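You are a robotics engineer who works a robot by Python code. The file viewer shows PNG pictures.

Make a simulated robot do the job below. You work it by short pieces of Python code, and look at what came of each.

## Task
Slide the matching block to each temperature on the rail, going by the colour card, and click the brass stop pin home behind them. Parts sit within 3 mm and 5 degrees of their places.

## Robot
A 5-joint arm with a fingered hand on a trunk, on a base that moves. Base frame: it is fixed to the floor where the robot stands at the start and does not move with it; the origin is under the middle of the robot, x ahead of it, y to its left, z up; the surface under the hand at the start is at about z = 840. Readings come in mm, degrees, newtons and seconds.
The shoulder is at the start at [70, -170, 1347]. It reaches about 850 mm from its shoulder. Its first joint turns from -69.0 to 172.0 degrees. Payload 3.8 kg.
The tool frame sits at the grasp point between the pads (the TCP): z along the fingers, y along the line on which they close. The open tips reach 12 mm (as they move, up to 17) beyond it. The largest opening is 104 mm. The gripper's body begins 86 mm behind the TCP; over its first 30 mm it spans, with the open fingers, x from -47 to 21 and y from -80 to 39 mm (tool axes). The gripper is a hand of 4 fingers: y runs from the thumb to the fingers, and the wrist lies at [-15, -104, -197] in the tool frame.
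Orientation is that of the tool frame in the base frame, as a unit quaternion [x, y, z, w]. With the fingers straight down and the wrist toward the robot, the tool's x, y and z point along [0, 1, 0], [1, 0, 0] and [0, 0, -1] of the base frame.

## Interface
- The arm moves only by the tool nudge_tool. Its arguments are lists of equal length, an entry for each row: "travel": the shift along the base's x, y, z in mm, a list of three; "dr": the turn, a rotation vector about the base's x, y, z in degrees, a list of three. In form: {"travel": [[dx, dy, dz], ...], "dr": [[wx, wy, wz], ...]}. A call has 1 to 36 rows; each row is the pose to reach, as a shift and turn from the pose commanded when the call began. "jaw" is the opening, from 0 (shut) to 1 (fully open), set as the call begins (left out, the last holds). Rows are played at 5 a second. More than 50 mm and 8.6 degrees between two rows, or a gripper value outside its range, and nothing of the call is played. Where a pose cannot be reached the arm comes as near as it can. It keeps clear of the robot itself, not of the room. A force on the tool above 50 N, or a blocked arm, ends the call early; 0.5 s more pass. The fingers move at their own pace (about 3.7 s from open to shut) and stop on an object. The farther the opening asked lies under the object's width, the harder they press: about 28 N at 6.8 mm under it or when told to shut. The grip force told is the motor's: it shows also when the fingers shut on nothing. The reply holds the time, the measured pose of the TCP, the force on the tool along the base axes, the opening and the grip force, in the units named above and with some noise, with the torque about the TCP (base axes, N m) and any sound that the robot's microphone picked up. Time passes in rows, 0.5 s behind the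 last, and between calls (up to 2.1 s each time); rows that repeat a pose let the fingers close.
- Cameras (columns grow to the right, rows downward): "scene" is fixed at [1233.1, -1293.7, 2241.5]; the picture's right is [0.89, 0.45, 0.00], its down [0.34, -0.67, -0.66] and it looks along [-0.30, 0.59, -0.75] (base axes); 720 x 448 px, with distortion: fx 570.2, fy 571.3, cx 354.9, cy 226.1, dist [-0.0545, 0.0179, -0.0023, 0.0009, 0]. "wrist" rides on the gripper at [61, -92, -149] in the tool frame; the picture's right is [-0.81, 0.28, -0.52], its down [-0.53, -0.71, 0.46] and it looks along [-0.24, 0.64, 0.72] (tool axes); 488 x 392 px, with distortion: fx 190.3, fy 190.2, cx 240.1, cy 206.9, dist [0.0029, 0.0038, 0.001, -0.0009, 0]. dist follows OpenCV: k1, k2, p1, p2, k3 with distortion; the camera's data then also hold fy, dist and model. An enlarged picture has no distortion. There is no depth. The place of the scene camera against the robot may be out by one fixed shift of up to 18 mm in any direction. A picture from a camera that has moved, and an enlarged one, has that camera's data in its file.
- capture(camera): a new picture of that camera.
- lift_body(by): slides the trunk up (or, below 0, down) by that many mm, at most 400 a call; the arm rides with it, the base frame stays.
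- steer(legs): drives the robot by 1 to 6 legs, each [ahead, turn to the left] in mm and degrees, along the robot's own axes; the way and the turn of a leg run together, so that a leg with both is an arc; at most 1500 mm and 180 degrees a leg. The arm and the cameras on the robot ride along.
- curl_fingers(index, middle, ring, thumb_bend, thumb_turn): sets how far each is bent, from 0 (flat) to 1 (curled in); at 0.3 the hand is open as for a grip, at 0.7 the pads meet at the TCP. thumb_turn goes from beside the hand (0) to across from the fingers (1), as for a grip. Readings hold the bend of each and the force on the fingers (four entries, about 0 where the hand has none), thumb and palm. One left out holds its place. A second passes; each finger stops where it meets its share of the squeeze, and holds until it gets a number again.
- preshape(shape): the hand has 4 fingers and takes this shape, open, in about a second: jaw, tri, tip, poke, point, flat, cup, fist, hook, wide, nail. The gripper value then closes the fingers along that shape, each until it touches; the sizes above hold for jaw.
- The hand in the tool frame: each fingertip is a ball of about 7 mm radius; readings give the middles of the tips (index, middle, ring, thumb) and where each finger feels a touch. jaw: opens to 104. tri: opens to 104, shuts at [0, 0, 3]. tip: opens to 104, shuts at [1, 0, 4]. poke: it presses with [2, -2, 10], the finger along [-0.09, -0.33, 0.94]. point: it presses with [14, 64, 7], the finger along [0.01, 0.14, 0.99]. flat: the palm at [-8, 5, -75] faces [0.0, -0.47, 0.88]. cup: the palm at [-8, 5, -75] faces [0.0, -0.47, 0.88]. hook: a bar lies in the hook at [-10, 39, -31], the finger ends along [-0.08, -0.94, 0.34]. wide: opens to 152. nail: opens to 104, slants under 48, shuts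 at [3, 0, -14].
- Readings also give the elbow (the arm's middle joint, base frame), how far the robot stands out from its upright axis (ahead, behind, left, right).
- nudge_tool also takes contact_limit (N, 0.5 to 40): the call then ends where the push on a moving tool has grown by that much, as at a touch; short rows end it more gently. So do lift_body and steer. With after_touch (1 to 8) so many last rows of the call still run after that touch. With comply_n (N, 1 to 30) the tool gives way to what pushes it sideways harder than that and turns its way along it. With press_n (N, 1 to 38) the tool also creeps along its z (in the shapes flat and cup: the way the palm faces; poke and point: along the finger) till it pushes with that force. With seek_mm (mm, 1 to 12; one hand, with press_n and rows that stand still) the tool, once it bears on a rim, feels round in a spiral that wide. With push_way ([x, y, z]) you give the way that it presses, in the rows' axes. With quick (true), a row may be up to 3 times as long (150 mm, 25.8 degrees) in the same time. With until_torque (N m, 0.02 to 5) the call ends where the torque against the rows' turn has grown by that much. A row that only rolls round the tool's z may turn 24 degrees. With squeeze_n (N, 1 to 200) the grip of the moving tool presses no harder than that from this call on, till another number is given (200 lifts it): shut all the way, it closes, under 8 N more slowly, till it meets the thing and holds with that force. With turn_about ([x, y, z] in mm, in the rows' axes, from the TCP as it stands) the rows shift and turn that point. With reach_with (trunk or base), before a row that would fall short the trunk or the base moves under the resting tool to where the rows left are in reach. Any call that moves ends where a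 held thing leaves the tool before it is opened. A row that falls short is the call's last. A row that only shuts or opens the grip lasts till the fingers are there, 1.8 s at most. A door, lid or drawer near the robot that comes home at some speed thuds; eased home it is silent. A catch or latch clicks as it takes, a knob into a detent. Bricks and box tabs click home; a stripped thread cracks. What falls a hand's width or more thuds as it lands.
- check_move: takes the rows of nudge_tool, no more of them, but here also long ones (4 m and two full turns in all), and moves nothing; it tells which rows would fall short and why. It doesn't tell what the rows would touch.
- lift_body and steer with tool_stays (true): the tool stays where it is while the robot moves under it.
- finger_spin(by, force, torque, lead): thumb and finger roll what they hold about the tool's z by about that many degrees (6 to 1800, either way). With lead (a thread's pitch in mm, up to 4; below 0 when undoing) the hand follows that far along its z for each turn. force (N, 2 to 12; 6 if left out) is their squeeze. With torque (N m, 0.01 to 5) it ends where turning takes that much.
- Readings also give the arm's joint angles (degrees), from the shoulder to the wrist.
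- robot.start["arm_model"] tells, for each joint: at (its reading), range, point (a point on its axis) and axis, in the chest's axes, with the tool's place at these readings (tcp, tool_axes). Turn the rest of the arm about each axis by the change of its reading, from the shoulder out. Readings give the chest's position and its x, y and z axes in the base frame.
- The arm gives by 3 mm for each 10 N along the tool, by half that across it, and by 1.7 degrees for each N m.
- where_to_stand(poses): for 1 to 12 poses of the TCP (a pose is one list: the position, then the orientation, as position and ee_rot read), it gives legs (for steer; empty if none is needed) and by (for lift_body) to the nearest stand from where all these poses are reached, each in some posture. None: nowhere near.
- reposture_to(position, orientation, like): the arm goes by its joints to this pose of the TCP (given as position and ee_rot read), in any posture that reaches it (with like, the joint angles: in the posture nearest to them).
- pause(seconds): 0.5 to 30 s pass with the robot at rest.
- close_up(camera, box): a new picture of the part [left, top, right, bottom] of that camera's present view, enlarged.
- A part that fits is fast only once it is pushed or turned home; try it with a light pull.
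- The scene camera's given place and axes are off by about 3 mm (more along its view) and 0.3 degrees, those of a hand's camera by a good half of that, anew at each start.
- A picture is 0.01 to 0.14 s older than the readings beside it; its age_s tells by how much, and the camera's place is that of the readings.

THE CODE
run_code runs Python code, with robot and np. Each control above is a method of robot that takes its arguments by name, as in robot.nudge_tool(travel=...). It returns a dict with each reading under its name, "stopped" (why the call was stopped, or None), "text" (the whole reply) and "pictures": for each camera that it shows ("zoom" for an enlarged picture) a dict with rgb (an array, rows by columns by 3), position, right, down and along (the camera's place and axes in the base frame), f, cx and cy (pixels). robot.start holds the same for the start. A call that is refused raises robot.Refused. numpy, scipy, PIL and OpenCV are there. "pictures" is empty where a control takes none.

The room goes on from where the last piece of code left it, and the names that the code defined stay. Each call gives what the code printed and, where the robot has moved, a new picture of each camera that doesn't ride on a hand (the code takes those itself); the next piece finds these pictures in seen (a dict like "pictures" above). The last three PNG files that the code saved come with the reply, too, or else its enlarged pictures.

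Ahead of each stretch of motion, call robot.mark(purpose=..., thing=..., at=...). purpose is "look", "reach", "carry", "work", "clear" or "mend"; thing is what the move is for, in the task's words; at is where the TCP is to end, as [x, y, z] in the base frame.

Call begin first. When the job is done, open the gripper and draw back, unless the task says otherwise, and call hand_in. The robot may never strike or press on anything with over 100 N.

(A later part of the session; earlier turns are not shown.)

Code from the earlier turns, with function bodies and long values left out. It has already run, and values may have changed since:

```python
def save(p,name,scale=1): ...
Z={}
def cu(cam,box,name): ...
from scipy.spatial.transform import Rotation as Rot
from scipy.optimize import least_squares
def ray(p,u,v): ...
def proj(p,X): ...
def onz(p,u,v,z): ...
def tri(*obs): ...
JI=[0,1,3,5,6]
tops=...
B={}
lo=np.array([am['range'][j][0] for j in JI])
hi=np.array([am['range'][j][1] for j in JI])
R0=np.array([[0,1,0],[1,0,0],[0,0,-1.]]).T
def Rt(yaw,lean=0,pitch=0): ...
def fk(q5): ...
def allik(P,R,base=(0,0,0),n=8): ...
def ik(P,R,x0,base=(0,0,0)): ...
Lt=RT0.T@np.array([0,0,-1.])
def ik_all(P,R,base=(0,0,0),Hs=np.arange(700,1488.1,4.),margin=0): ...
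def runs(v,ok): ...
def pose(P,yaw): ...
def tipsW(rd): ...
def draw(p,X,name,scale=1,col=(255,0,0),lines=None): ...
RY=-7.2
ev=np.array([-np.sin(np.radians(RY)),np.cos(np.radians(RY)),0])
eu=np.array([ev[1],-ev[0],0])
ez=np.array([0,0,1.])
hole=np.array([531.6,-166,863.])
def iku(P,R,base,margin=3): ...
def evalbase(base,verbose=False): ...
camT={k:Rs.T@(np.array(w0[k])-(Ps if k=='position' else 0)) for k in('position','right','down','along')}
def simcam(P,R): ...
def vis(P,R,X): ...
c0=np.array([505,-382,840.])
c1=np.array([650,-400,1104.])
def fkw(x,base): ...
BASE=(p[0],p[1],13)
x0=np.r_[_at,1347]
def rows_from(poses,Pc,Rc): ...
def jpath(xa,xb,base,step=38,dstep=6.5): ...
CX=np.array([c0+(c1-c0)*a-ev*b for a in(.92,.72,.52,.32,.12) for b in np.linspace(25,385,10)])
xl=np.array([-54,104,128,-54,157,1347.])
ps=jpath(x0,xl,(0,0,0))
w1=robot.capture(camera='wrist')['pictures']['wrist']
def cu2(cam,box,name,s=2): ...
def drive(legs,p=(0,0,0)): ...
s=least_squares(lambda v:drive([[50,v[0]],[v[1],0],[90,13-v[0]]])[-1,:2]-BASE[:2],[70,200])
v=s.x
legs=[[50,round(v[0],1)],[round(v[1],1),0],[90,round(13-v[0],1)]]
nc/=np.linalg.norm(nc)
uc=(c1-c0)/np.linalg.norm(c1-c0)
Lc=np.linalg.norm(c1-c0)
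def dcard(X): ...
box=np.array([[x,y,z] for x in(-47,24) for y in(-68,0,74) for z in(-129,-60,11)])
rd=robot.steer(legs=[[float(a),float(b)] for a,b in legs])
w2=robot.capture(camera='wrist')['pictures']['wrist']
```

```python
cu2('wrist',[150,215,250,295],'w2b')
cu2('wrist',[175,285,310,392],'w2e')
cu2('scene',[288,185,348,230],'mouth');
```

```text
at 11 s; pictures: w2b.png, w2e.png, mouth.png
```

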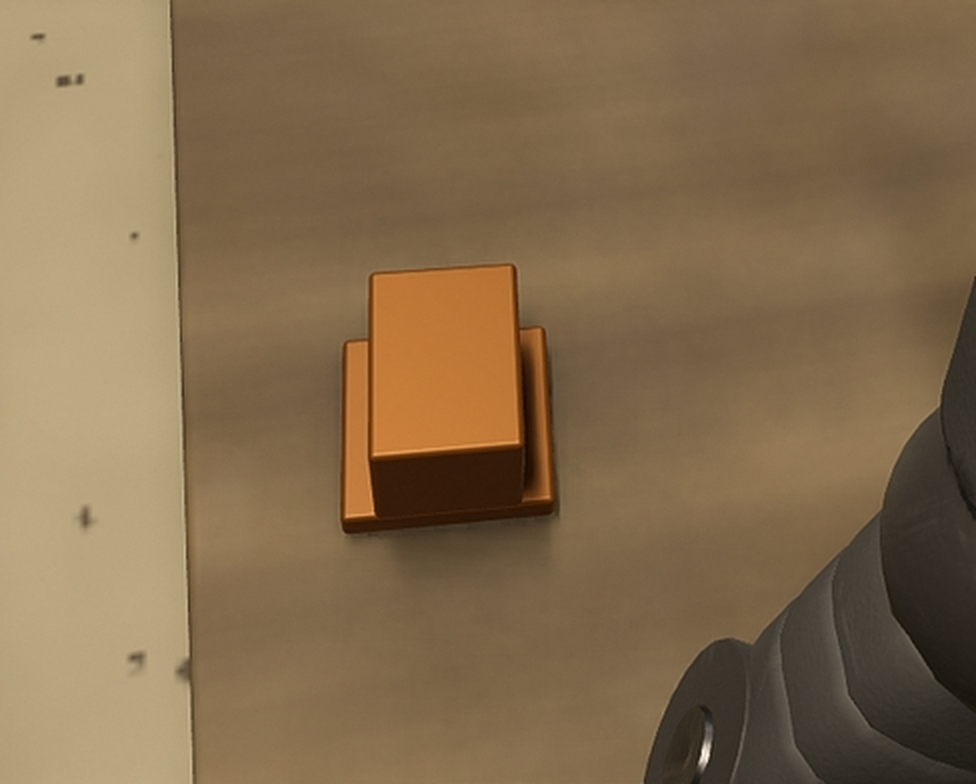

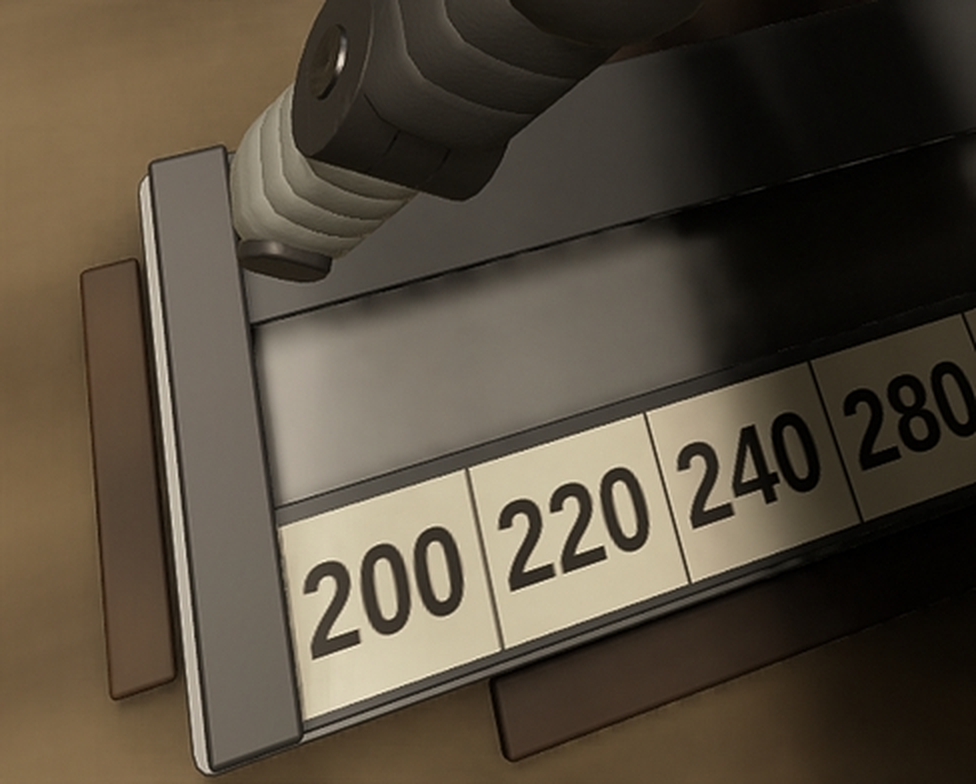

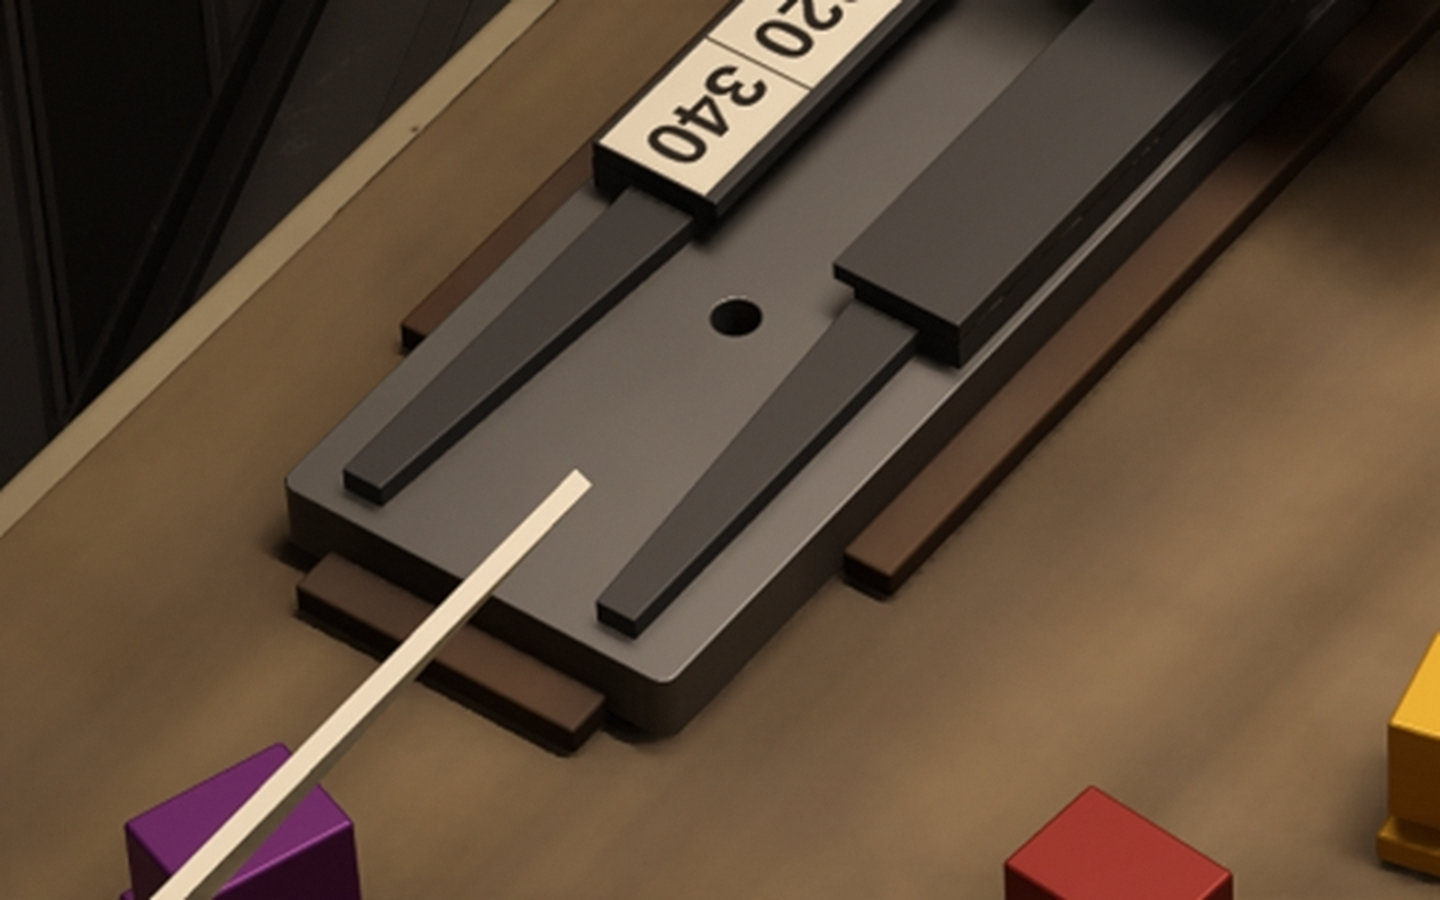

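```python
def h2(L): return [((u+.5)/2-.5,(v+.5)/2-.5) for u,v in L]
def corr(p,e):
    q=dict(p);A=np.c_[p['right'],p['down'],p['along']]
    q['position']=np.array(p['position'])+A@e[:3];A2=A@Rot.from_rotvec(np.radians(e[3:6])).as_matrix()
    q['right'],q['down'],q['along']=A2.T;return q
def isscene(p): return p['position'][2]>2000
robs=[]
def addr(n,d,two):
    for k,uv in d.items(): robs.append((n,k,h2([uv])[0] if two else uv))
addr('mouth',dict(hole=(736,316.5),lfi=(834,264),lfo=(959,327),lni=(716,203),lno=(593,143),fno=(343,470),fni=(381,489),fnib=(382,506),ffi=(597,602),ffo=(636,622),tn=(693,216),tf=(855,299)),1)
addr('w1m',dict(hole=(164,458),lfo=(50,242),lfi=(22,391),ffo=(667,134),ffi=(668,170),ffib=(681,181),fni=(682,401),fno=(685,446),tf=(62,374),tn=(24,588)),1)
addr('wmouth',dict(hole=(158.5,148.5),lfi=(163,109),lfo=(189,78),lni=(128.5,139),lno=(94,175),ffo=(304,190),ffi=(296,201),fni=(252,261),fno=(243,273)),0)
addr('end',dict(e1=(257,52),e2=(427,130),e3=(410,148),e4=(240,69)),0)
addr('wend',dict(e1=(58,166),e2=(252,114),e3=(278,134),e4=(90,191)),0)
addr('w2e',dict(e1=(210,771),e2=(148,162),e3=(226,144),e4=(303,740)),1)
bobs=[(n,k,uv,'t') for k,(n,L) in tops.items() for uv in L]
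for n,k,T,Bm in [('w1b','cyan',[(404,124),(507,99),(555,157),(453,182)],[(485,284),(625,244)]),('w1b','grey',[(668,321),(760,282),(837,341),(745,381)],[(767,481),(893,420)]),('w1b','gold',[(126,491),(267,455),(298,544),(157,586)],[(215,688),(407,625)]),('w1b','red',[(546,509),(673,494),(668,596),(535,613)],[(571,707),(750,677)]),('w1p','straw',[(331,119),(475,92),(494,154),(348,183)],[(386,284)]),('w1p','purple',[(445,547),(619,543),(604,644),(424,649)],[(455,747),(626,738)]),('w2b','brown',[(369,273),(517,263),(524,446),(369,459)],[(343,534),(554,515)])]:
    bobs+=[(n,k,uv,'t') for uv in h2(T)]+[(n,k,uv,'b') for uv in h2(Bm)]
bobs+=[('wend','brown',uv,'t') for uv in [(359,85),(411,75),(446,106),(394,117)]]+[('wmouth','purple',uv,'t') for uv in [(405,268),(439,314),(411,335),(377,289)]]+[('wmouth','red',uv,'t') for uv in [(392,57),(416,81),(391,101),(367,76)]]
names=list(tops)
def bpts(x,y,a,dims,kind):
    wd,ln,zt,wf,zb=dims;c,s=np.cos(np.radians(a)),np.sin(np.radians(a));W=wd if kind=='t' else wf
    return np.array([[x+c*i*W/2-s*j*ln/2,y+s*i*W/2+c*j*ln/2,zt if kind=='t' else zb] for i,j in[(1,1),(1,-1),(-1,-1),(-1,1)]])
def rpts(r):
    hx,hy,hz,a,v0,zl,wi,wo,vf,fi,fo,zf,ti,v1,v2,ze,we=r
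    d=dict(hole=(0,0,0),lfi=(wi,v0,zl),lfo=(wo,v0,zl),lni=(-wi,v0,zl),lno=(-wo,v0,zl),ffi=(fi,vf,zf),ffo=(fo,vf,zf),fni=(-fi,vf,zf),fno=(-fo,vf,zf),ffib=(fi,vf,0),fnib=(-fi,vf,0),tf=(ti,v0,zf),tn=(-ti,v0,zf),e1=(-we,v2,ze),e2=(we,v2,ze),e3=(we,v1,ze),e4=(-we,v1,ze))
    Rr=Rot.from_euler('z',a,degrees=True).as_matrix();return {k:Rr@np.array(v)+[hx,hy,hz] for k,v in d.items()}
X0=np.r_[np.zeros(12),[531.6,-167,863,-7.2,10.5,10,12.5,37.5,-65,22,30,4,16,222,234,19,37.5],[21.5,29.5,877,30,848],np.concatenate([np.r_[B[k][0][:2],B[k][1]] for k in names])]
def unpack(X): return X[:6],X[6:12],X[12:29],X[29:34],dict(zip(names,X[34:].reshape(-1,3)))
_,_,_,dm,bb=unpack(X0)
bidx=[int(np.argmin(np.linalg.norm(proj(Z[n],bpts(*bb[k],dm,kind)+(0 if isscene(Z[n]) else np.array([2,6,0])))-uv,axis=1))) for n,k,uv,kind in bobs]
def resid(X):
    es,ew,r,dm,bb=unpack(X);C={n:corr(Z[n],es if isscene(Z[n]) else ew) for n in set([o[0] for o in robs+bobs])};rp=rpts(r);o=[]
    def e(n,P,uv): return (proj(C[n],P)[0]-uv)*((P-C[n]['position'])@C[n]['along'])/C[n]['f']/0.4
    for n,k,uv in robs:o.append(e(n,rp[k],uv))
    for (n,k,uv,kind),i in zip(bobs,bidx):o.append(e(n,bpts(*bb[k],dm,kind)[i],uv))
    return np.r_[np.concatenate(o),es/[8,8,9,.3,.3,.3],ew/[1.6,1.6,2.5,.18,.18,.18]]
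s=least_squares(resid,X0,loss='soft_l1');ES,EW,RL,DM,BB=unpack(s.x);XF=s.x
np.set_printoptions(precision=2)
sd=np.sqrt(np.diag(np.linalg.inv(s.jac.T@s.jac)))
print('rms mm',0.4*np.sqrt(np.mean(s.fun**2)),'max',0.4*np.abs(s.fun).max());print(ES,EW);print(RL);print(DM);print(BB);print(sd[:16])
def C(p): return corr(p,ES if isscene(p) else EW)
print('pin',tri((C(Z['blocks']),260.5,228),(C(Z['w1p']),*h2([(484,248)])[0])))
print('card',tri((C(Z['mouth']),*h2([(577,470)])[0]),(C(Z['wcard']),307,37),(C(w1),145,1)),onz(C(Z['w1p']),*h2([(930,629)])[0],841))
draw(C(Z['tips']),tipsW(robot.start),'tips.png',1);draw(C(Z['w2e']),tipsW(rd),'t2.png',2)
```

```text
rms mm 0.4138936812193934 max 2.544951575022941
[-10.6   -5.06  15.57   0.01   0.31  -0.02] [-0.92  0.04  0.41 -0.41 -0.26  0.31]
[ 529.08 -165.07  864.54   -7.53   11.09   10.25   12.24   37.46  -67.23   21.97   29.75    4.5    16.69  222.05  234.25   18.31   37.47]
[ 21.3   29.21 877.34  31.34 850.44]
{'straw': array([ 643.59, -324.77,   -6.8 ]), 'gold': array([ 685.66, -194.92,  -84.7 ]), 'red': array([ 647.69, -253.33,   76.93]), 'grey': array([ 707.03, -291.34,  -70.72]), 'purple': array([ 519.7 , -307.81,  -26.66]), 'brown': array([667.54,  45.71,  77.46]), 'blue': array([758.57, -77.63,   8.16]), 'cyan': array([ 802.58, -252.85,  -78.77])}
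[4.67 3.89 2.68 0.1  0.14 0.06 0.79 0.76 2.28 0.08 0.08 0.04 1.14 0.5  2.34 0.05]
pin (array([ 597.59, -326.93,  884.65]), array([-0.01, -0.01, -0.01]))
card (array([ 642.81, -393.86, 1101.37]), array([-0.09, -0.08, -0.02])) [ 497.53 -375.56  841.  ]
at 11 s; pictures: tips.png, t2.png
```

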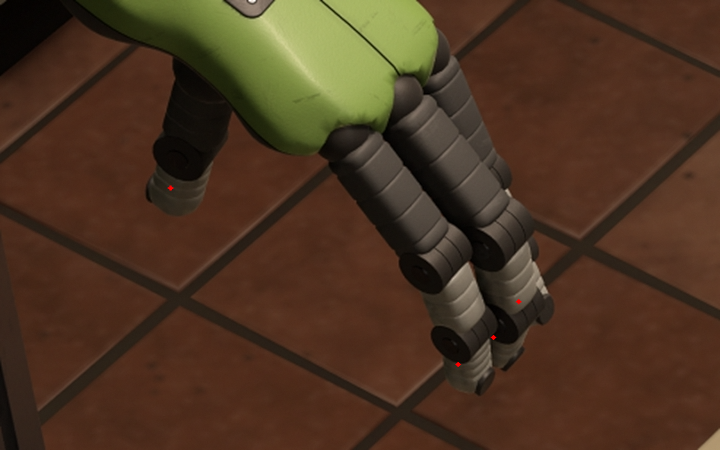

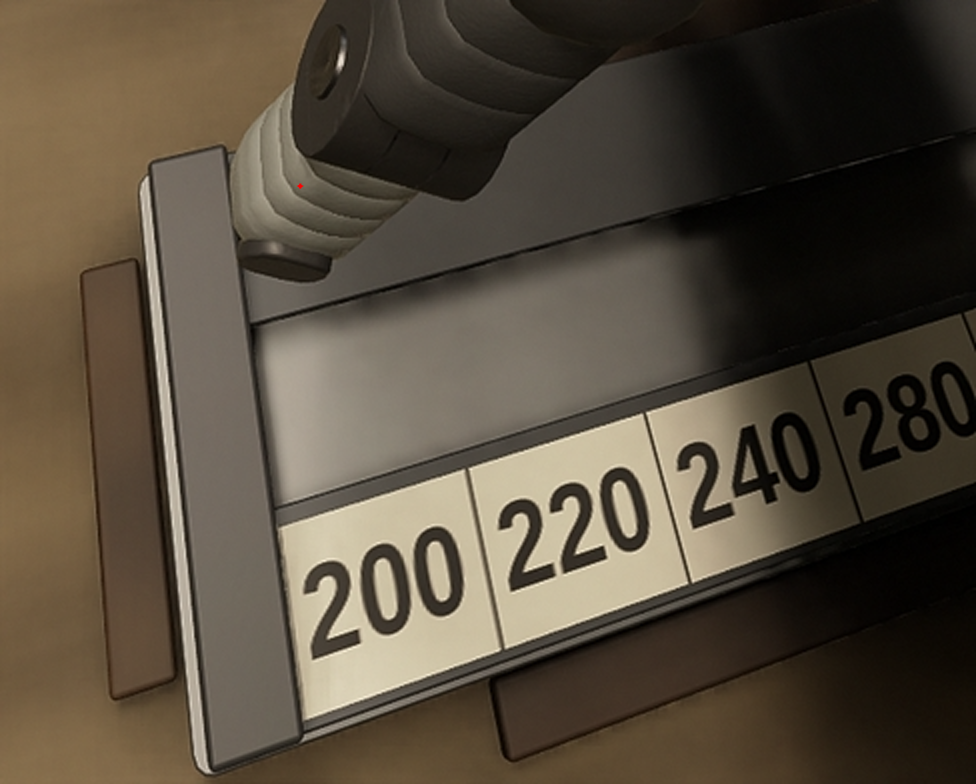

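```python
def setgeo():
    global RY,ev,eu,hole
    RY=RL[3];ev=np.array([-np.sin(np.radians(RY)),np.cos(np.radians(RY)),0]);eu=np.array([ev[1],-ev[0],0]);hole=RL[:3].copy()
setgeo()
c0=np.array([497.5,-375.6,841.]);c1=np.array([642.8,-393.9,1101.4]);uc=(c1-c0)/np.linalg.norm(c1-c0);Lc=np.linalg.norm(c1-c0)
BASE=(144.3,293.2,12.62)
def meas(rd): return np.array(rd['position']),Rot.from_quat(rd['ee_rot']).as_matrix()
def xof(rd): return np.r_[np.array(rd['joint angles'])[JI],rd['chest position'][2]]
def eul(R): return Rot.from_matrix(R@R0.T).as_euler('ZXY',degrees=True)
def cmdpos(rd,n=5):
    e=[]
    for i in range(n):
        d=(i-(n-1)/2)/n
        e.append(np.array(robot.check_move(travel=[[d,d,d]],dr=[[0,0,0]])['fingertips at the last pose, as now bent (base frame)'])-d-tipsW(rd))
    return np.mean(e,axis=(0,1))
P,R=meas(rd);Pm,Rm,_=fkw(xl,BASE);print(P,Pm,eul(R),eul(Rm),cmdpos(rd))
def show(rd):
    P,R=meas(rd);d=P-hole
    print('t',rd['time'],'P',P,'rail uvz',np.array([d@eu,d@ev,d[2]]),'eul',eul(R),'H',rd['chest position'][2],'F',rd['force'],'gap',rd['finger_gap'],'grip',rd['gripper_force'],'ff',rd['finger forces'],'stopped',rd['stopped'],{k:v for k,v in rd.items() if k not in robot.start and k!='joints allow a turn about the tool\'s z of'})
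def clearance(x):
    P,R,pts=fkw(x,BASE);tt=np.linspace(0,1,8)[:,None]
    hb=np.array([[a,b,c] for a in(-47,24) for b,c in[(-40,11),(0,11),(60,11),(-60,-40),(60,-40),(-80,-86),(-20,-86),(39,-86),(-80,-129),(-30,-129),(0,-115)]])
    return min(dcard(P+hb@R.T).min(),dcard(pts[2]+(pts[3]-pts[2])*tt).min()-48,dcard(pts[3]+R@Lt*100*tt).min()-40,dcard(P+R@camT['position'])[0]-35)
rd=robot.preshape(shape='tri');print(rd['text'])
b=BB['straw'];Rg=Rt(b[2],0,4);Pg=np.array([b[0],b[1],878.])+Rg@[3.5,0,0]
xg=iku(Pg,Rg,BASE);xg,e=ik(Pg,Rg,xg,BASE);xa=xof(rd);xh=np.r_[xg[:5],xa[5]];print(xg,e)
ps=jpath(xa,xh,BASE);print([p[0].round().tolist() for p in ps]);print([round(clearance(xa+(xh-xa)*t)) for t in np.linspace(0,1,11)],clearance(xg))
print(robot.check_move(**rows_from(ps[1:],*meas(rd)))['text'])
```

```text
[616.9  13.7 978.5] [618.31  14.65 977.97] [-37.88  22.64   0.1 ] [-37.88  22.61   0.11] [-0.43  0.43 -0.42]
time: 11.5
position: [616.8, 13.8, 978.5]
ee_rot: [0.881, 0.431, 0.176, -0.087]
force: [0.6, 0.1, -0.1]
torque: [0.02, 0.01, 0.01]
finger_gap: 102.2
gripper_force: 0.1
shape: tri
bend: [0.31, 0.3, 0.93, 0.3, 0.97]
finger forces: [0.0, 0.1, 0.1, 0.0, 0.0, 0.0]
fingertips: [[8.3, 58.7, 2.7], [-9.6, 59.1, 4.2], [-25.1, -6.6, -52.7], [0.1, -59.3, 2.6]]
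joint angles: [-53.9, 103.6, 0.0, 128.2, 0.0, -54.2, 156.6]
elbow: [398.9, -161.5, 1370.9]
trunk travel left (down, up): [-799.0, 141.0]
robot x, y, heading: [144.4, 294.8, 12.7]
stands out: [457.0, 272.0, 309.0, 575.0]
chest position: [143.9, 292.8, 1347.4]
chest axes: [[0.9756, 0.2194, 0.0], [-0.2194, 0.9756, 0.0003], [0.0, -0.0003, 1.0]]
[ -60.22   99.16   53.95   25.5   115.79 1249.37] 2.5455842839180297e-05
[[617.0, 15.0, 978.0], [625.0, 1.0, 969.0], [635.0, -19.0, 959.0], [645.0, -45.0, 948.0], [654.0, -76.0, 939.0], [662.0, -111.0, 933.0], [666.0, -148.0, 931.0], [668.0, -185.0, 933.0], [666.0, -221.0, 938.0], [662.0, -254.0, 947.0], [656.0, -283.0, 957.0], [650.0, -305.0, 967.0], [644.0, -321.0, 976.0]]
[319, 293, 267, 240, 214, 183, 151, 116, 83, 52, 25] 16.912553350024297
every row is in reach
fingertips at the last pose, as now bent (base frame): [[702.0, -320.0, 968.0], [701.0, -337.0, 967.0], [637.0, -345.0, 1028.0], [585.0, -314.0, 977.0]]
at 11 s; pictures: scene
```

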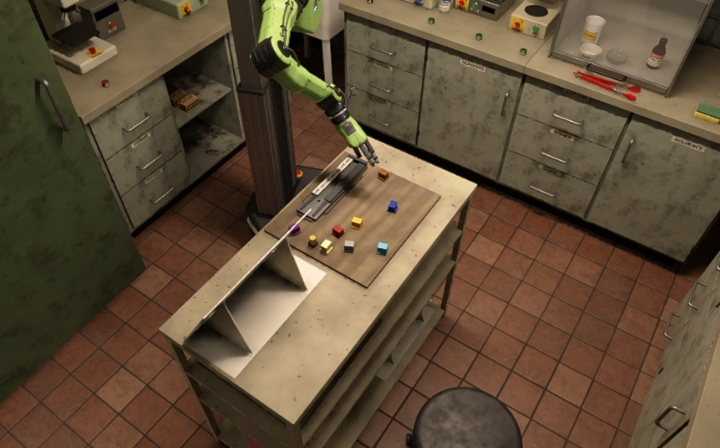

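```python
from scipy.spatial.transform import Slerp
BASE=(142.9,292.2,12.65)
def ikfix(P,R,x0,W=(1,1,1),wp=30):
    H=x0[5];W=np.array(W,float)
    def res(q):
        p,r,_=fkw(np.r_[q,H],BASE);return np.r_[wp*(p-P),W*Rot.from_matrix(R.T@r).as_rotvec(degrees=True),0.01*(q-x0[:5])]
    s=least_squares(res,np.clip(x0[:5],lo+1.01,hi-1.01),bounds=(lo+1,hi-1));return np.r_[s.x,H]
def cpath(xa,xb,bump=0,step=36,dstep=6.5,side=(0,0,0)):
    (Pa,Ra,_),(Pb,Rb,_)=fkw(xa,BASE),fkw(xb,BASE)
    n=int(max(3,np.ceil(1.25*np.linalg.norm(Pb-Pa)/step),np.ceil(1.25*np.degrees(Rot.from_matrix(Ra@Rb.T).magnitude())/dstep)))
    tt=np.arange(1,n+1)/n;ss=0.5*tt+0.5*(3*tt**2-2*tt**3);out=[]
    for s in ss:
        xj=xa+(xb-xa)*s;out.append(ikfix(Pa+(Pb-Pa)*s+(ez*bump+np.array(side))*4*s*(1-s),fkw(xj,BASE)[1],xj))
    return out
def sync():
    global Pc,Rc
    Pc,Rc=meas(rd);Pc=Pc+cmdpos(rd)
def play(poses,check=True,**kw):
    global rd,Pc,Rc
    rows=rows_from(poses,Pc,Rc)
    if check:
        c=robot.check_move(**rows)
        if 'would fall short' in c: print(c['text']);raise RuntimeError('short')
    rd=robot.nudge_tool(**rows,**kw);show(rd)
    if rd['stopped']: sync()
    else:
        Pc,Rc=poses[-1];P,R=meas(rd);print('   err',P-Pc,Rot.from_matrix(R@Rc.T).as_rotvec(degrees=True))
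    return rd
def lift(by,**kw):
    global rd,Pc
    rd=robot.lift_body(by=float(round(by,2)),**kw);show(rd)
    if rd['stopped']: Pc=meas(rd)[0]+cmdpos(rd)
    else: Pc=Pc+ez*by
    print('   err',meas(rd)[0]-Pc)
    return rd
def mark(p,t,at): robot.mark(purpose=p,thing=t,at=[float(round(v,1)) for v in at])
def poses(xs): return [fkw(x,BASE)[:2] for x in xs]
sync();Rc=fkw(xl,BASE)[1]
Pg=np.array([b[0],b[1],877.])+Rg@[3.0,0,0]
xg,e=ik(Pg,Rg,xg,BASE);xa=xof(rd);xh=np.r_[xg[:5],xa[5]]
xs_=cpath(xa,xh);print([round(clearance(x)) for x in xs_],[eul(p[1]).round().tolist() for p in poses(xs_)])
mark('reach','pale straw block',Pg)
play(poses(xs_),jaw=0.30);print(rd['fingertips'],rd['joint angles'],xh)
w3=robot.capture(camera='wrist')['pictures']['wrist'];save(w3,'w3.png',2)
cu2('scene',[300,175,380,260],'s3');
```

```text
[304, 284, 260, 235, 204, 111, 96, 77, 59, 45, 34, 25] [[-36.0, 21.0, -3.0], [-36.0, 17.0, -8.0], [-36.0, 12.0, -11.0], [-36.0, 6.0, -15.0], [-36.0, -1.0, -18.0], [-12.0, 32.0, 16.0], [-10.0, 27.0, 13.0], [-9.0, 21.0, 10.0], [-7.0, 16.0, 8.0], [-7.0, 10.0, 6.0], [-7.0, 4.0, 5.0], [-7.0, 0.0, 4.0]]
would fall short: row 6, 7, 8, 9, 10, 11, 12 (row 6: the arm can't take that pose from this posture; short by 35.0 mm and 57.0 degrees; another posture of the arm reaches the last pose; with reach_with the robot looks for a place from which the rows are in reach)
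fingertips at the last pose, as now bent (base frame): [[702.0, -321.0, 970.0], [701.0, -338.0, 969.0], [638.0, -346.0, 1029.0], [585.0, -315.0, 979.0]]
Traceback (most recent call last):
  File "code24", line 43, in <module>
    play(poses(xs_),jaw=0.30);print(rd['fingertips'],rd['joint angles'],xh)
    ~~~~^^^^^^^^^^^^^^^^^^^^^
  File "code24", line 23, in play
    if 'would fall short' in c: print(c['text']);raise RuntimeError('short')
                                                 ^^^^^^^^^^^^^^^^^^^^^^^^^^^
RuntimeError: short
at 11 s; pictures: scene
```

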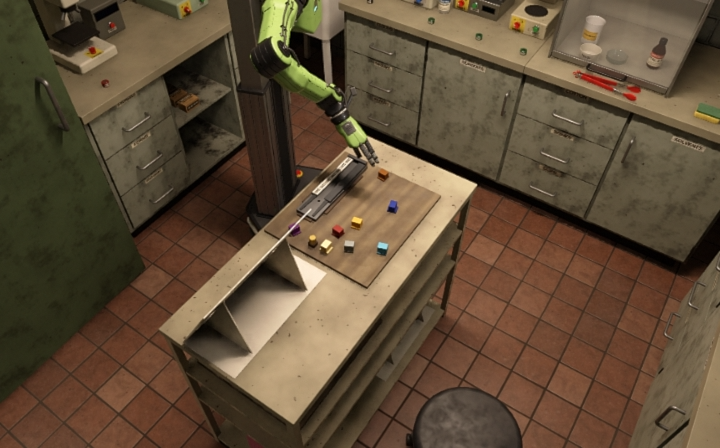

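```python
def jx(xa,xb,zmin=None,step=38,dstep=7,wt=0.0):
    xb=np.r_[xb[:5],xa[5]];d=np.zeros(6)
    f=lambda s,d:xa+(xb-xa)*s+d*4*s*(1-s)
    if zmin is not None:
        (Pa,Ra,_),(Pb,Rb,_)=fkw(xa,BASE),fkw(xb,BASE)
        def res(q):
            o=[]
            for s in np.linspace(.1,.9,9):
                x=f(s,np.r_[q,0]);P,R,_=fkw(x,BASE)
                o+=[3*max(0,zmin-P[2]),3*max(0,20-clearance(x)),*(0.05*(P-Pa-(Pb-Pa)*s)),*(wt*57*(R[2]-Ra[2]*(1-s)-Rb[2]*s)),*(5*np.maximum(0,lo+2-x[:5]))]
            return np.r_[o,q]
        d=np.r_[least_squares(res,np.zeros(5)).x,0]
    for n in range(2,37):
        tt=np.arange(0,n+1)/n;ss=0.5*tt+0.5*(3*tt**2-2*tt**3);xs=[f(s,d) for s in ss];ps=poses(xs)
        if all(np.linalg.norm(a[0]-b[0])<step and np.degrees(Rot.from_matrix(a[1]@b[1].T).magnitude())<dstep for a,b in zip(ps,ps[1:])): break
    return xs[1:]
xs_=jx(xa,xh,zmin=935);print([round(clearance(x)) for x in xs_],[p[0].round().tolist() for p in poses(xs_)])
mark('reach','pale straw block',Pg)
play(poses(xs_),jaw=0.30);print(rd['fingertips'],rd['joint angles'],xh)
w3=robot.capture(camera='wrist')['pictures']['wrist'];save(w3,'w3.png',2)
cu2('scene',[300,175,380,260],'s3');
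```

```text
[305, 287, 265, 240, 214, 182, 148, 114, 83, 57, 38, 25] [[625.0, -0.0, 970.0], [636.0, -20.0, 960.0], [647.0, -46.0, 951.0], [657.0, -77.0, 942.0], [665.0, -112.0, 937.0], [670.0, -149.0, 935.0], [671.0, -186.0, 937.0], [669.0, -223.0, 942.0], [664.0, -255.0, 950.0], [657.0, -283.0, 959.0], [650.0, -306.0, 969.0], [644.0, -322.0, 977.0]]
t 14.3 P [ 644.4 -322.4  976. ] rail uvz [ 134.95 -140.85  111.46] eul [-6.49  0.1   3.9 ] H 1347.4 F [-0.4, 0.1, 0.2] gap 29.9 grip 0.1 ff [0.0, 0.1, 0.0, 0.0, 0.0, 0.0] stopped None {}
   err [ 0.46 -0.61 -0.75] [ 0.09 -0.11  0.31]
[[9.2, 23.4, 4.6], [-8.4, 23.4, 3.9], [-25.3, -7.0, -54.4], [-0.4, -22.7, 3.0]] [-60.0, 99.1, 0.0, 53.7, 0.0, 25.9, 115.6] [ -60.26   99.31   53.9    25.53  115.98 1347.4 ]
at 14 s; pictures: scene, w3.png, s3.png
```

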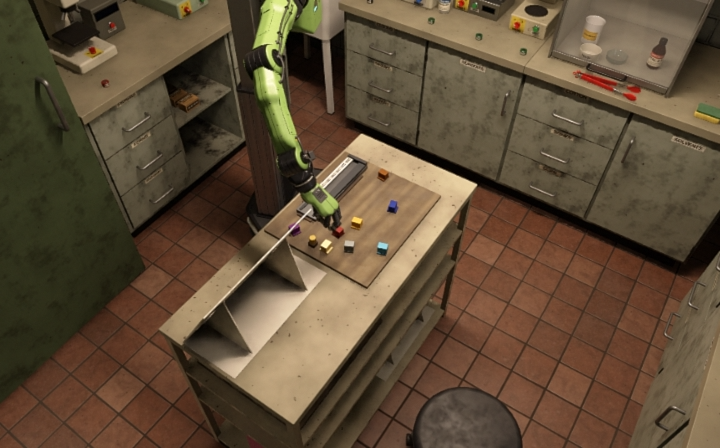

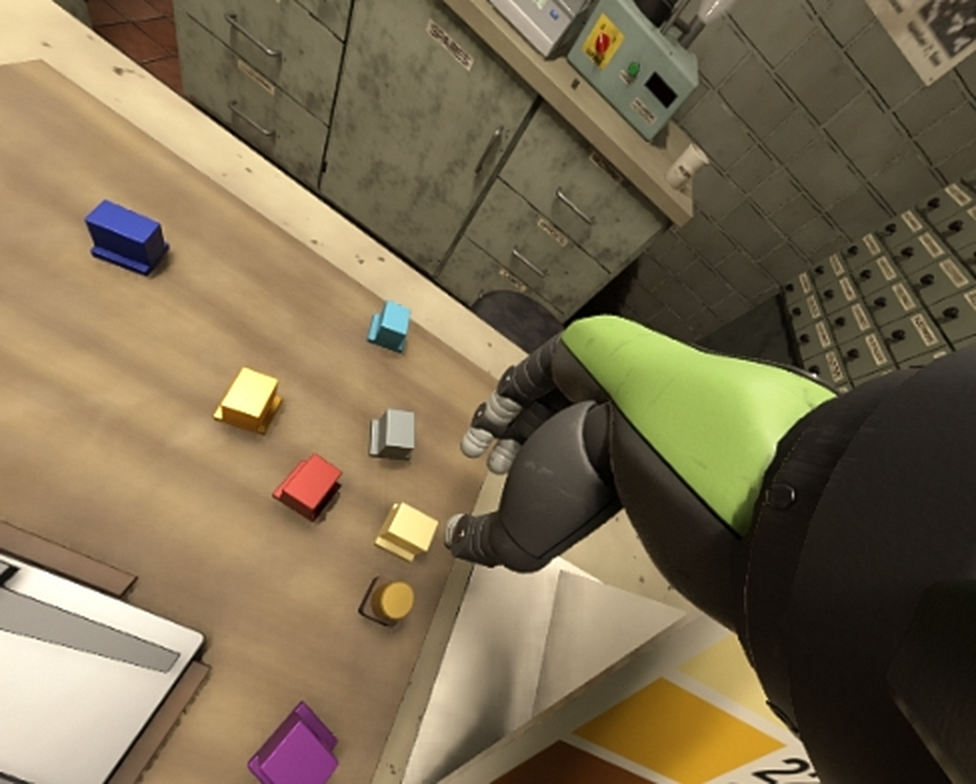

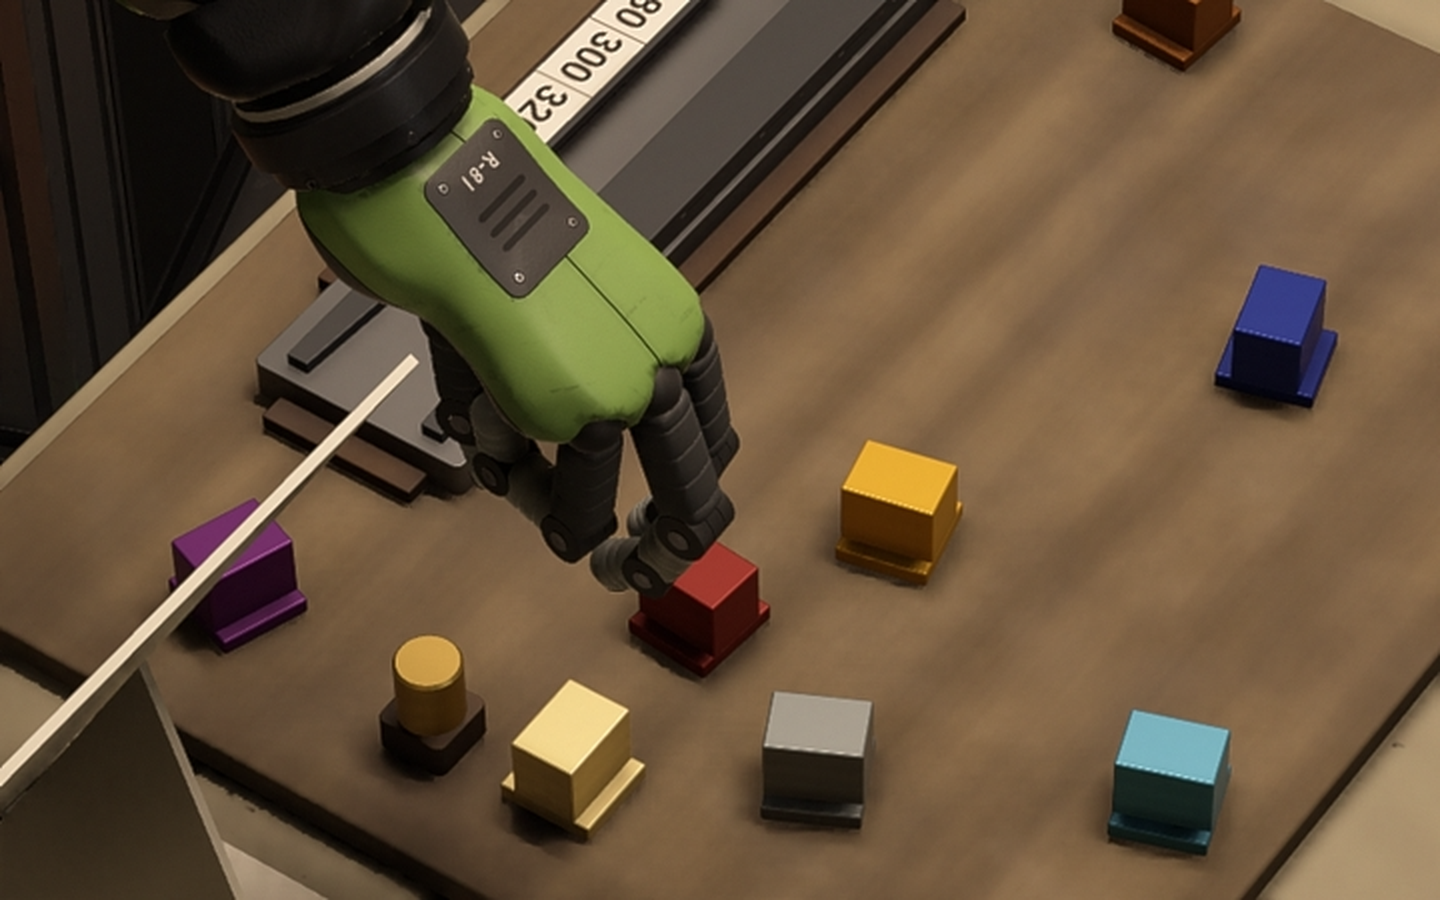

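```python
cu2('wrist',[165,225,290,325],'w3a')
cu2('wrist',[95,140,250,265],'w3b')
cu2('wrist',[25,80,105,145],'w3c');
```

```text
at 14 s; pictures: w3a.png, w3b.png, w3c.png
```

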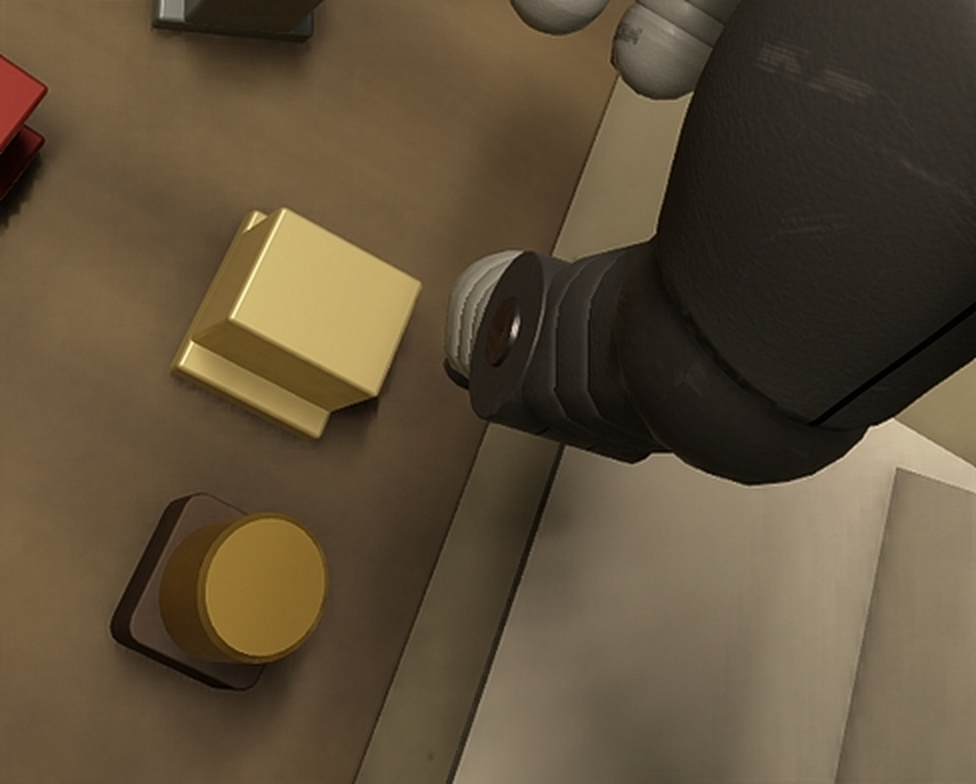

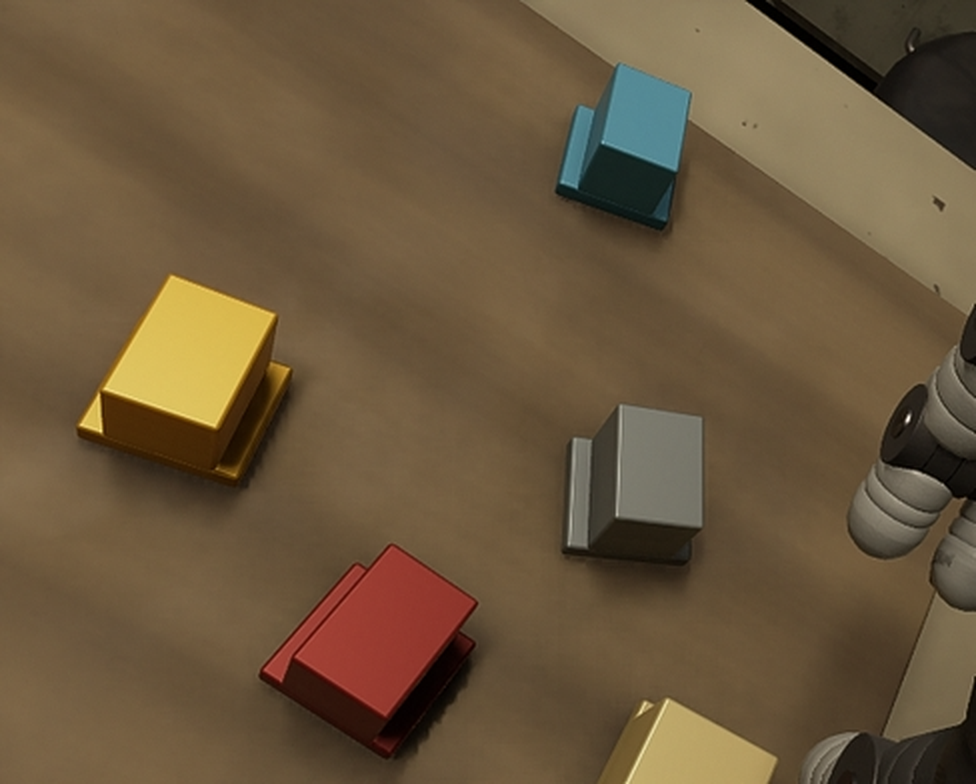

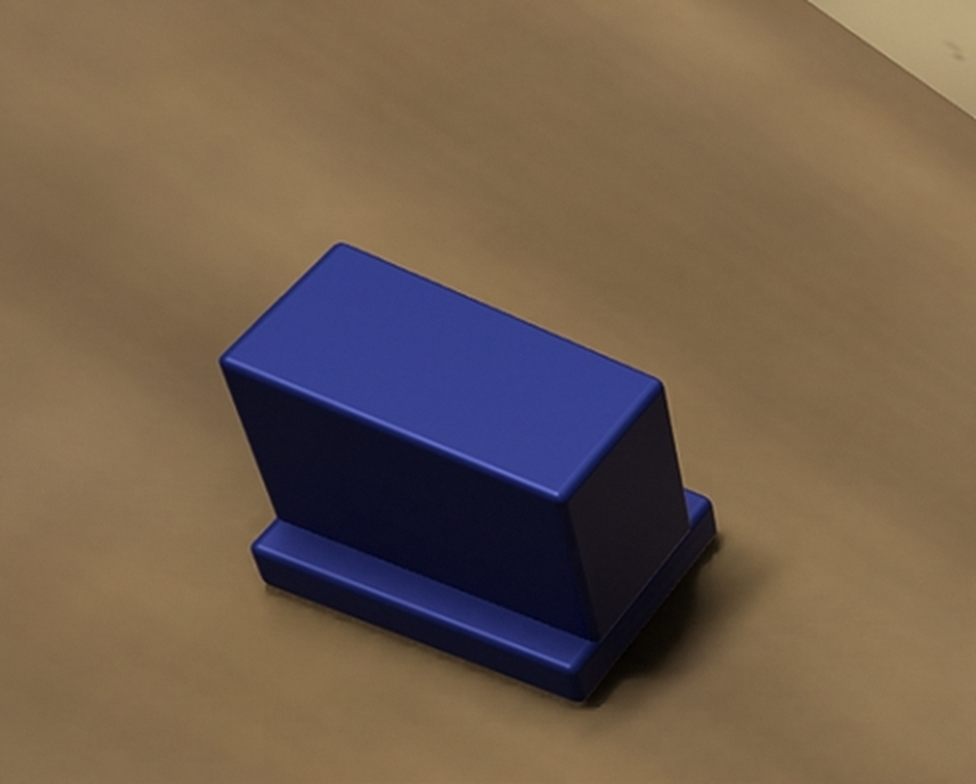

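```python
def addb(n,k,T,Bm=()):
    for L,kind in((T,'t'),(Bm,'b')):
        for uv in h2(L):
            d=np.linalg.norm(proj(C(Z[n]),bpts(*BB[k],DM,kind))-uv,axis=1);bobs.append((n,k,uv,kind));bidx.append(int(np.argmin(d)))
    X=np.array([onz(C(Z[n]),*uv,DM[2]) for uv in h2(T)]);print(k,'direct',X.mean(0),'fit',BB[k])
addb('w3a','straw',[(282,206),(423,284),(377,397),(229,320)],[(171,375),(319,439)])
addb('w3b','gold',[(171,274),(278,313),(219,430),(101,390)],[(78,437),(237,487)])
addb('w3b','cyan',[(618,62),(692,93),(677,172),(601,142)],[(556,194),(665,231)])
addb('w3b','grey',[(619,404),(704,416),(703,529),(613,519)],[(563,554),(690,565)])
addb('w3b','red',[(391,543),(479,601),(387,717),(293,656)],[(260,679),(388,759)])
addb('w3c','blue',[(341,240),(664,381),(561,501),(218,360)],[(266,585),(584,705)])
T=tipsW(rd);fobs=[('w3b',T[0],h2([(886,519)])[0]),('w3a',T[1],h2([(664,48)])[0])]
def resid2(X):
    o=[]
    for n,P,uv in fobs:
        c=corr(Z[n],X[6:12]);o.append((proj(c,P)[0]-uv)*((P-c['position'])@c['along'])/c['f']/0.6)
    return np.r_[resid(X),np.concatenate(o)]
def refit():
    global XF,ES,EW,RL,DM,BB
    s=least_squares(resid2,XF,loss='soft_l1');ES,EW,RL,DM,BB=unpack(s.x);XF=s.x;setgeo()
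    sd=np.sqrt(np.diag(np.linalg.inv(s.jac.T@s.jac)))
    print('rms mm',0.4*np.sqrt(np.mean(s.fun**2)),'max',0.4*np.abs(s.fun).max(),s.fun[-4:]*.6);print(ES,EW);print(RL);print(DM);print(BB);print(sd[:16])
refit()
PIN=tri((C(Z['blocks']),260.5,228),(C(Z['w1p']),*h2([(484,248)])[0]),(C(Z['w3a']),*h2([(264.5,587)])[0]));print('pin',PIN);PIN=PIN[0]
print('pin dia',np.linalg.norm(onz(C(Z['w3a']),*h2([(275,512)])[0],PIN[2]-1)-onz(C(Z['w3a']),*h2([(250,664)])[0],PIN[2]-1)))
P,R=meas(rd);o,d=ray(C(Z['w3a']),*h2([(503,333)])[0]);o=R.T@(o-P);d=R.T@d
for xx in (8,10,12,14):print('thumb joint side',o+d*(xx-o[0])/d[0])
o,d=ray(C(Z['s3']),*h2([(452,422)])[0]);o=R.T@(o-P);d=R.T@d
for xx in (-10,-8,-6,-4):print('thumb joint other side',o+d*(xx-o[0])/d[0])
for uv in [(642,578),(681,543)]:
    o,d=ray(C(Z['s3']),*h2([uv])[0]);o=R.T@(o-P);d=R.T@d;print('middle joints',o+d*(-18-o[0])/d[0])
```

```text
straw direct [ 645.01 -326.07  877.34] fit [ 643.59 -324.77   -6.8 ]
gold direct [ 687.56 -195.3   877.34] fit [ 685.66 -194.92  -84.7 ]
cyan direct [ 805.25 -253.8   877.34] fit [ 802.58 -252.85  -78.77]
grey direct [ 708.95 -292.53  877.34] fit [ 707.03 -291.34  -70.72]
red direct [ 649.46 -253.85  877.34] fit [ 647.69 -253.33   76.93]
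blue direct [761.3  -77.48 877.34] fit [758.57 -77.63   8.16]
rms mm 0.4669308728518338 max 2.605779399885065 [ 2.06 -0.36  2.35 -0.25]
[-1.83 -1.64  8.77  0.02  0.11  0.05] [-2.97  1.07  2.72 -0.25 -0.09  0.38]
[ 531.02 -165.28  861.82   -7.5    11.19   10.22   12.42   37.82  -67.17   22.11   29.9     4.38   16.79  222.85  235.08   18.26   37.56]
[ 21.37  29.38 874.59  31.33 847.61]
{'straw': array([ 646.16, -325.56,   -6.4 ]), 'gold': array([ 688.47, -195.22,  -84.67]), 'red': array([ 650.32, -253.7 ,   77.33]), 'grey': array([ 710.06, -292.13,  -70.77]), 'purple': array([ 521.75, -308.04,  -26.66]), 'brown': array([669.78,  46.18,  77.57]), 'blue': array([762.  , -77.57,   8.26]), 'cyan': array([ 806.32, -253.66,  -78.67])}
[3.25 3.25 2.38 0.08 0.11 0.05 0.43 0.4  2.09 0.07 0.05 0.04 0.99 0.54 1.99 0.04]
pin (array([ 599.86, -327.46,  881.87]), array([-0.31,  0.04,  0.17]))
pin dia 21.27429012539795
thumb joint side [  8.   -29.46  -8.21]
thumb joint side [ 10.   -31.63 -13.13]
thumb joint side [ 12.   -33.8  -18.05]
thumb joint side [ 14.   -35.97 -22.97]
thumb joint other side [-10.   -29.12 -16.91]
thumb joint other side [ -8.   -30.55 -13.99]
thumb joint other side [ -6.   -31.99 -11.06]
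thumb joint other side [ -4.   -33.42  -8.14]
middle joints [-18.    40.87  -6.84]
middle joints [-18.    52.94 -30.91]
at 14 s; pictures: none, as the robot has not moved
```

```python
def vid(n): return tuple(np.round(Z[n]['position'],1))
def resid3(X,views,sp=0.5,sr=0.1):
    es,ew,r,dm,bb=unpack(X[:58]);V=X[58:].reshape(-1,6)
    Cc={n:corr(Z[n],es if isscene(Z[n]) else ew+V[views.index(vid(n))]) for n in set([o[0] for o in robs+bobs])};rp=rpts(r);o=[]
    def e(n,P,uv): return (proj(Cc[n],P)[0]-uv)*((P-Cc[n]['position'])@Cc[n]['along'])/Cc[n]['f']/0.35
    for n,k,uv in robs:o.append(e(n,rp[k],uv))
    for (n,k,uv,kind),i in zip(bobs,bidx):o.append(e(n,bpts(*bb[k],dm,kind)[i],uv))
    return np.r_[np.concatenate(o),es/[8,8,9,.25,.25,.25],ew/[1.3,1.3,2.2,.15,.15,.15],(V/[sp,sp,sp,sr,sr,sr]).ravel()]
def refit():
    global XF,ES,EW,RL,DM,BB
    views=sorted(set(vid(o[0]) for o in robs+bobs if not isscene(Z[o[0]])))
    s=least_squares(resid3,np.r_[XF,np.zeros(6*len(views))],args=(views,));XF=s.x[:58];ES,EW,RL,DM,BB=unpack(XF);setgeo()
    sd=np.sqrt(np.diag(np.linalg.inv(s.jac.T@s.jac)))
    print('rms mm',0.35*np.sqrt(np.mean(s.fun**2)),'max',0.35*np.abs(s.fun).max());print(ES,EW);print(RL);print(DM);print(BB);print(sd[:16],sd[34:37]);print(views,s.x[58:].reshape(-1,6))
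    big=np.nonzero(np.abs(s.fun)>3.5)[0];print([((robs+bobs)[i//2],round(s.fun[i],1)) for i in big if i//2<len(robs+bobs)])
refit()
draw(C(Z['w3b']),tipsW(rd),'t2.png',2)
```

```text
rms mm 0.3673496879912382 max 1.9518773866481476
[ 2.05 -7.12 10.29 -0.08 -0.04 -0.07] [-0.59 -0.65  0.8  -0.26 -0.22  0.17]
[ 530.3  -166.03  865.16   -7.42   11.11   10.23   12.26   37.5   -67.25   22.01   29.85    4.5    16.73  221.73  233.88   18.41   37.48]
[ 21.29  29.29 878.04  31.42 851.13]
{'straw': array([ 645.8 , -325.6 ,   -5.93]), 'gold': array([ 687.45, -195.31,  -84.4 ]), 'red': array([ 649.77, -253.89,   76.78]), 'grey': array([ 709.36, -291.98,  -70.4 ]), 'purple': array([ 521.21, -308.8 ,  -26.71]), 'brown': array([668.41,  44.68,  77.61]), 'blue': array([760.33, -78.09,   8.39]), 'cyan': array([ 805.12, -253.18,  -78.47])}
[3.54 2.91 3.44 0.07 0.1  0.07 0.73 0.78 1.94 0.07 0.08 0.08 1.12 0.87 1.89 0.08] [1.18 0.94 0.31]
[(np.float64(320.6), np.float64(-182.3), np.float64(1177.5)), (np.float64(344.6), np.float64(-305.4), np.float64(1137.7)), (np.float64(545.1), np.float64(68.7), np.float64(1138.5)), (np.float64(571.7), np.float64(-250.9), np.float64(1132.6))] [[ 0.49 -0.33 -0.29 -0.17  0.08  0.04]
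 [ 0.01 -0.3  -0.19  0.07 -0.07  0.07]
 [ 0.06  0.05 -0.19 -0.   -0.02 -0.03]
 [-0.65  0.48  0.71 -0.02 -0.08 -0.01]]
[(('blocks', 'gold', (640, 114), 't'), np.float64(4.5)), (('wmouth', 'purple', (411, 335), 't'), np.float64(3.8)), (('wmouth', 'red', (391, 101), 't'), np.float64(4.8)), (('wmouth', 'red', (391, 101), 't'), np.float64(5.6)), (('wmouth', 'red', (367, 76), 't'), np.float64(5.3)), (('w3a', 'straw', (159.25, 219.25), 'b'), np.float64(-3.6))]
at 14 s; pictures: t2.png
```

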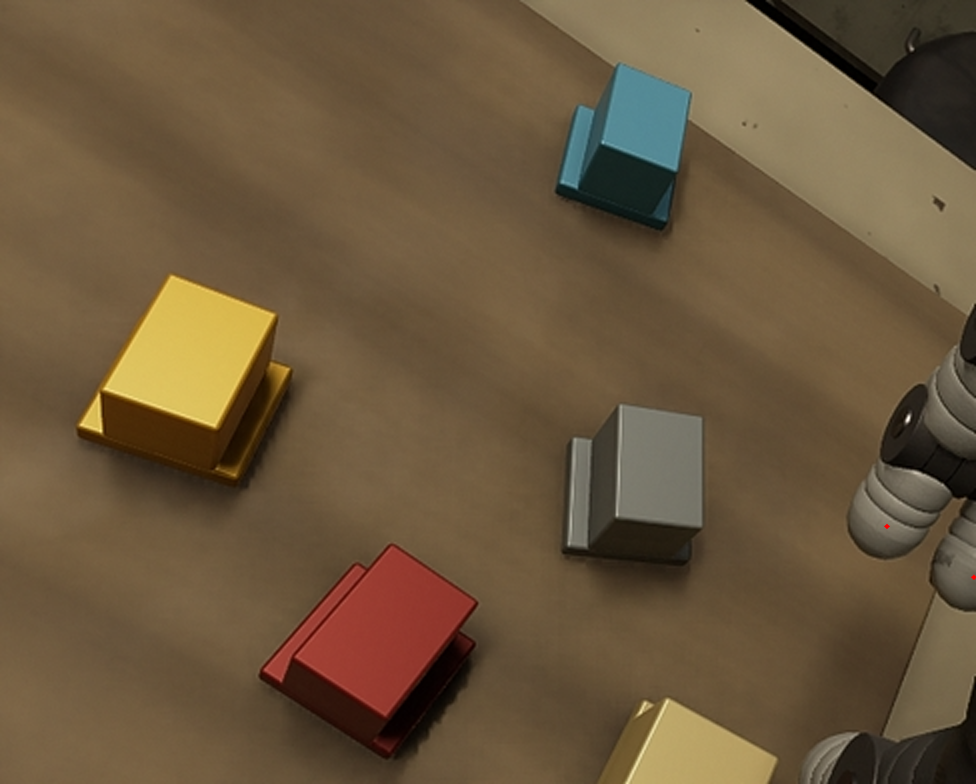

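```python
keep=[i for i,o in enumerate(bobs) if o[0]!='wmouth'];bobs=[bobs[i] for i in keep];bidx=[bidx[i] for i in keep]
_r3=resid3
def resid3(X,views):
    o=[]
    for n,P,uv in fobs:
        c=corr(Z[n],X[6:12]);o.append((proj(c,P)[0]-uv)*((P-c['position'])@c['along'])/c['f']/0.8)
    return np.r_[_r3(X,views),np.concatenate(o)]
lift(-78)
cu2('wrist',[180,200,300,310],'w4a')
cu2('wrist',[60,120,230,260],'w4b')
cu2('scene',[295,205,365,262],'s4');
```

```text
t 15.8 P [ 645.  -321.3  900. ] rail uvz [ 133.8  -139.15   34.84] eul [-6.57  0.02  3.82] H 1267.7 F [-0.3, -0.6, 0.4] gap 29.9 grip 0.1 ff [0.0, 0.0, 0.0, 0.1, 0.0, 0.1] stopped None {}
   err [1.06 0.49 1.25]
at 16 s; pictures: scene, w4a.png, w4b.png, s4.png
```

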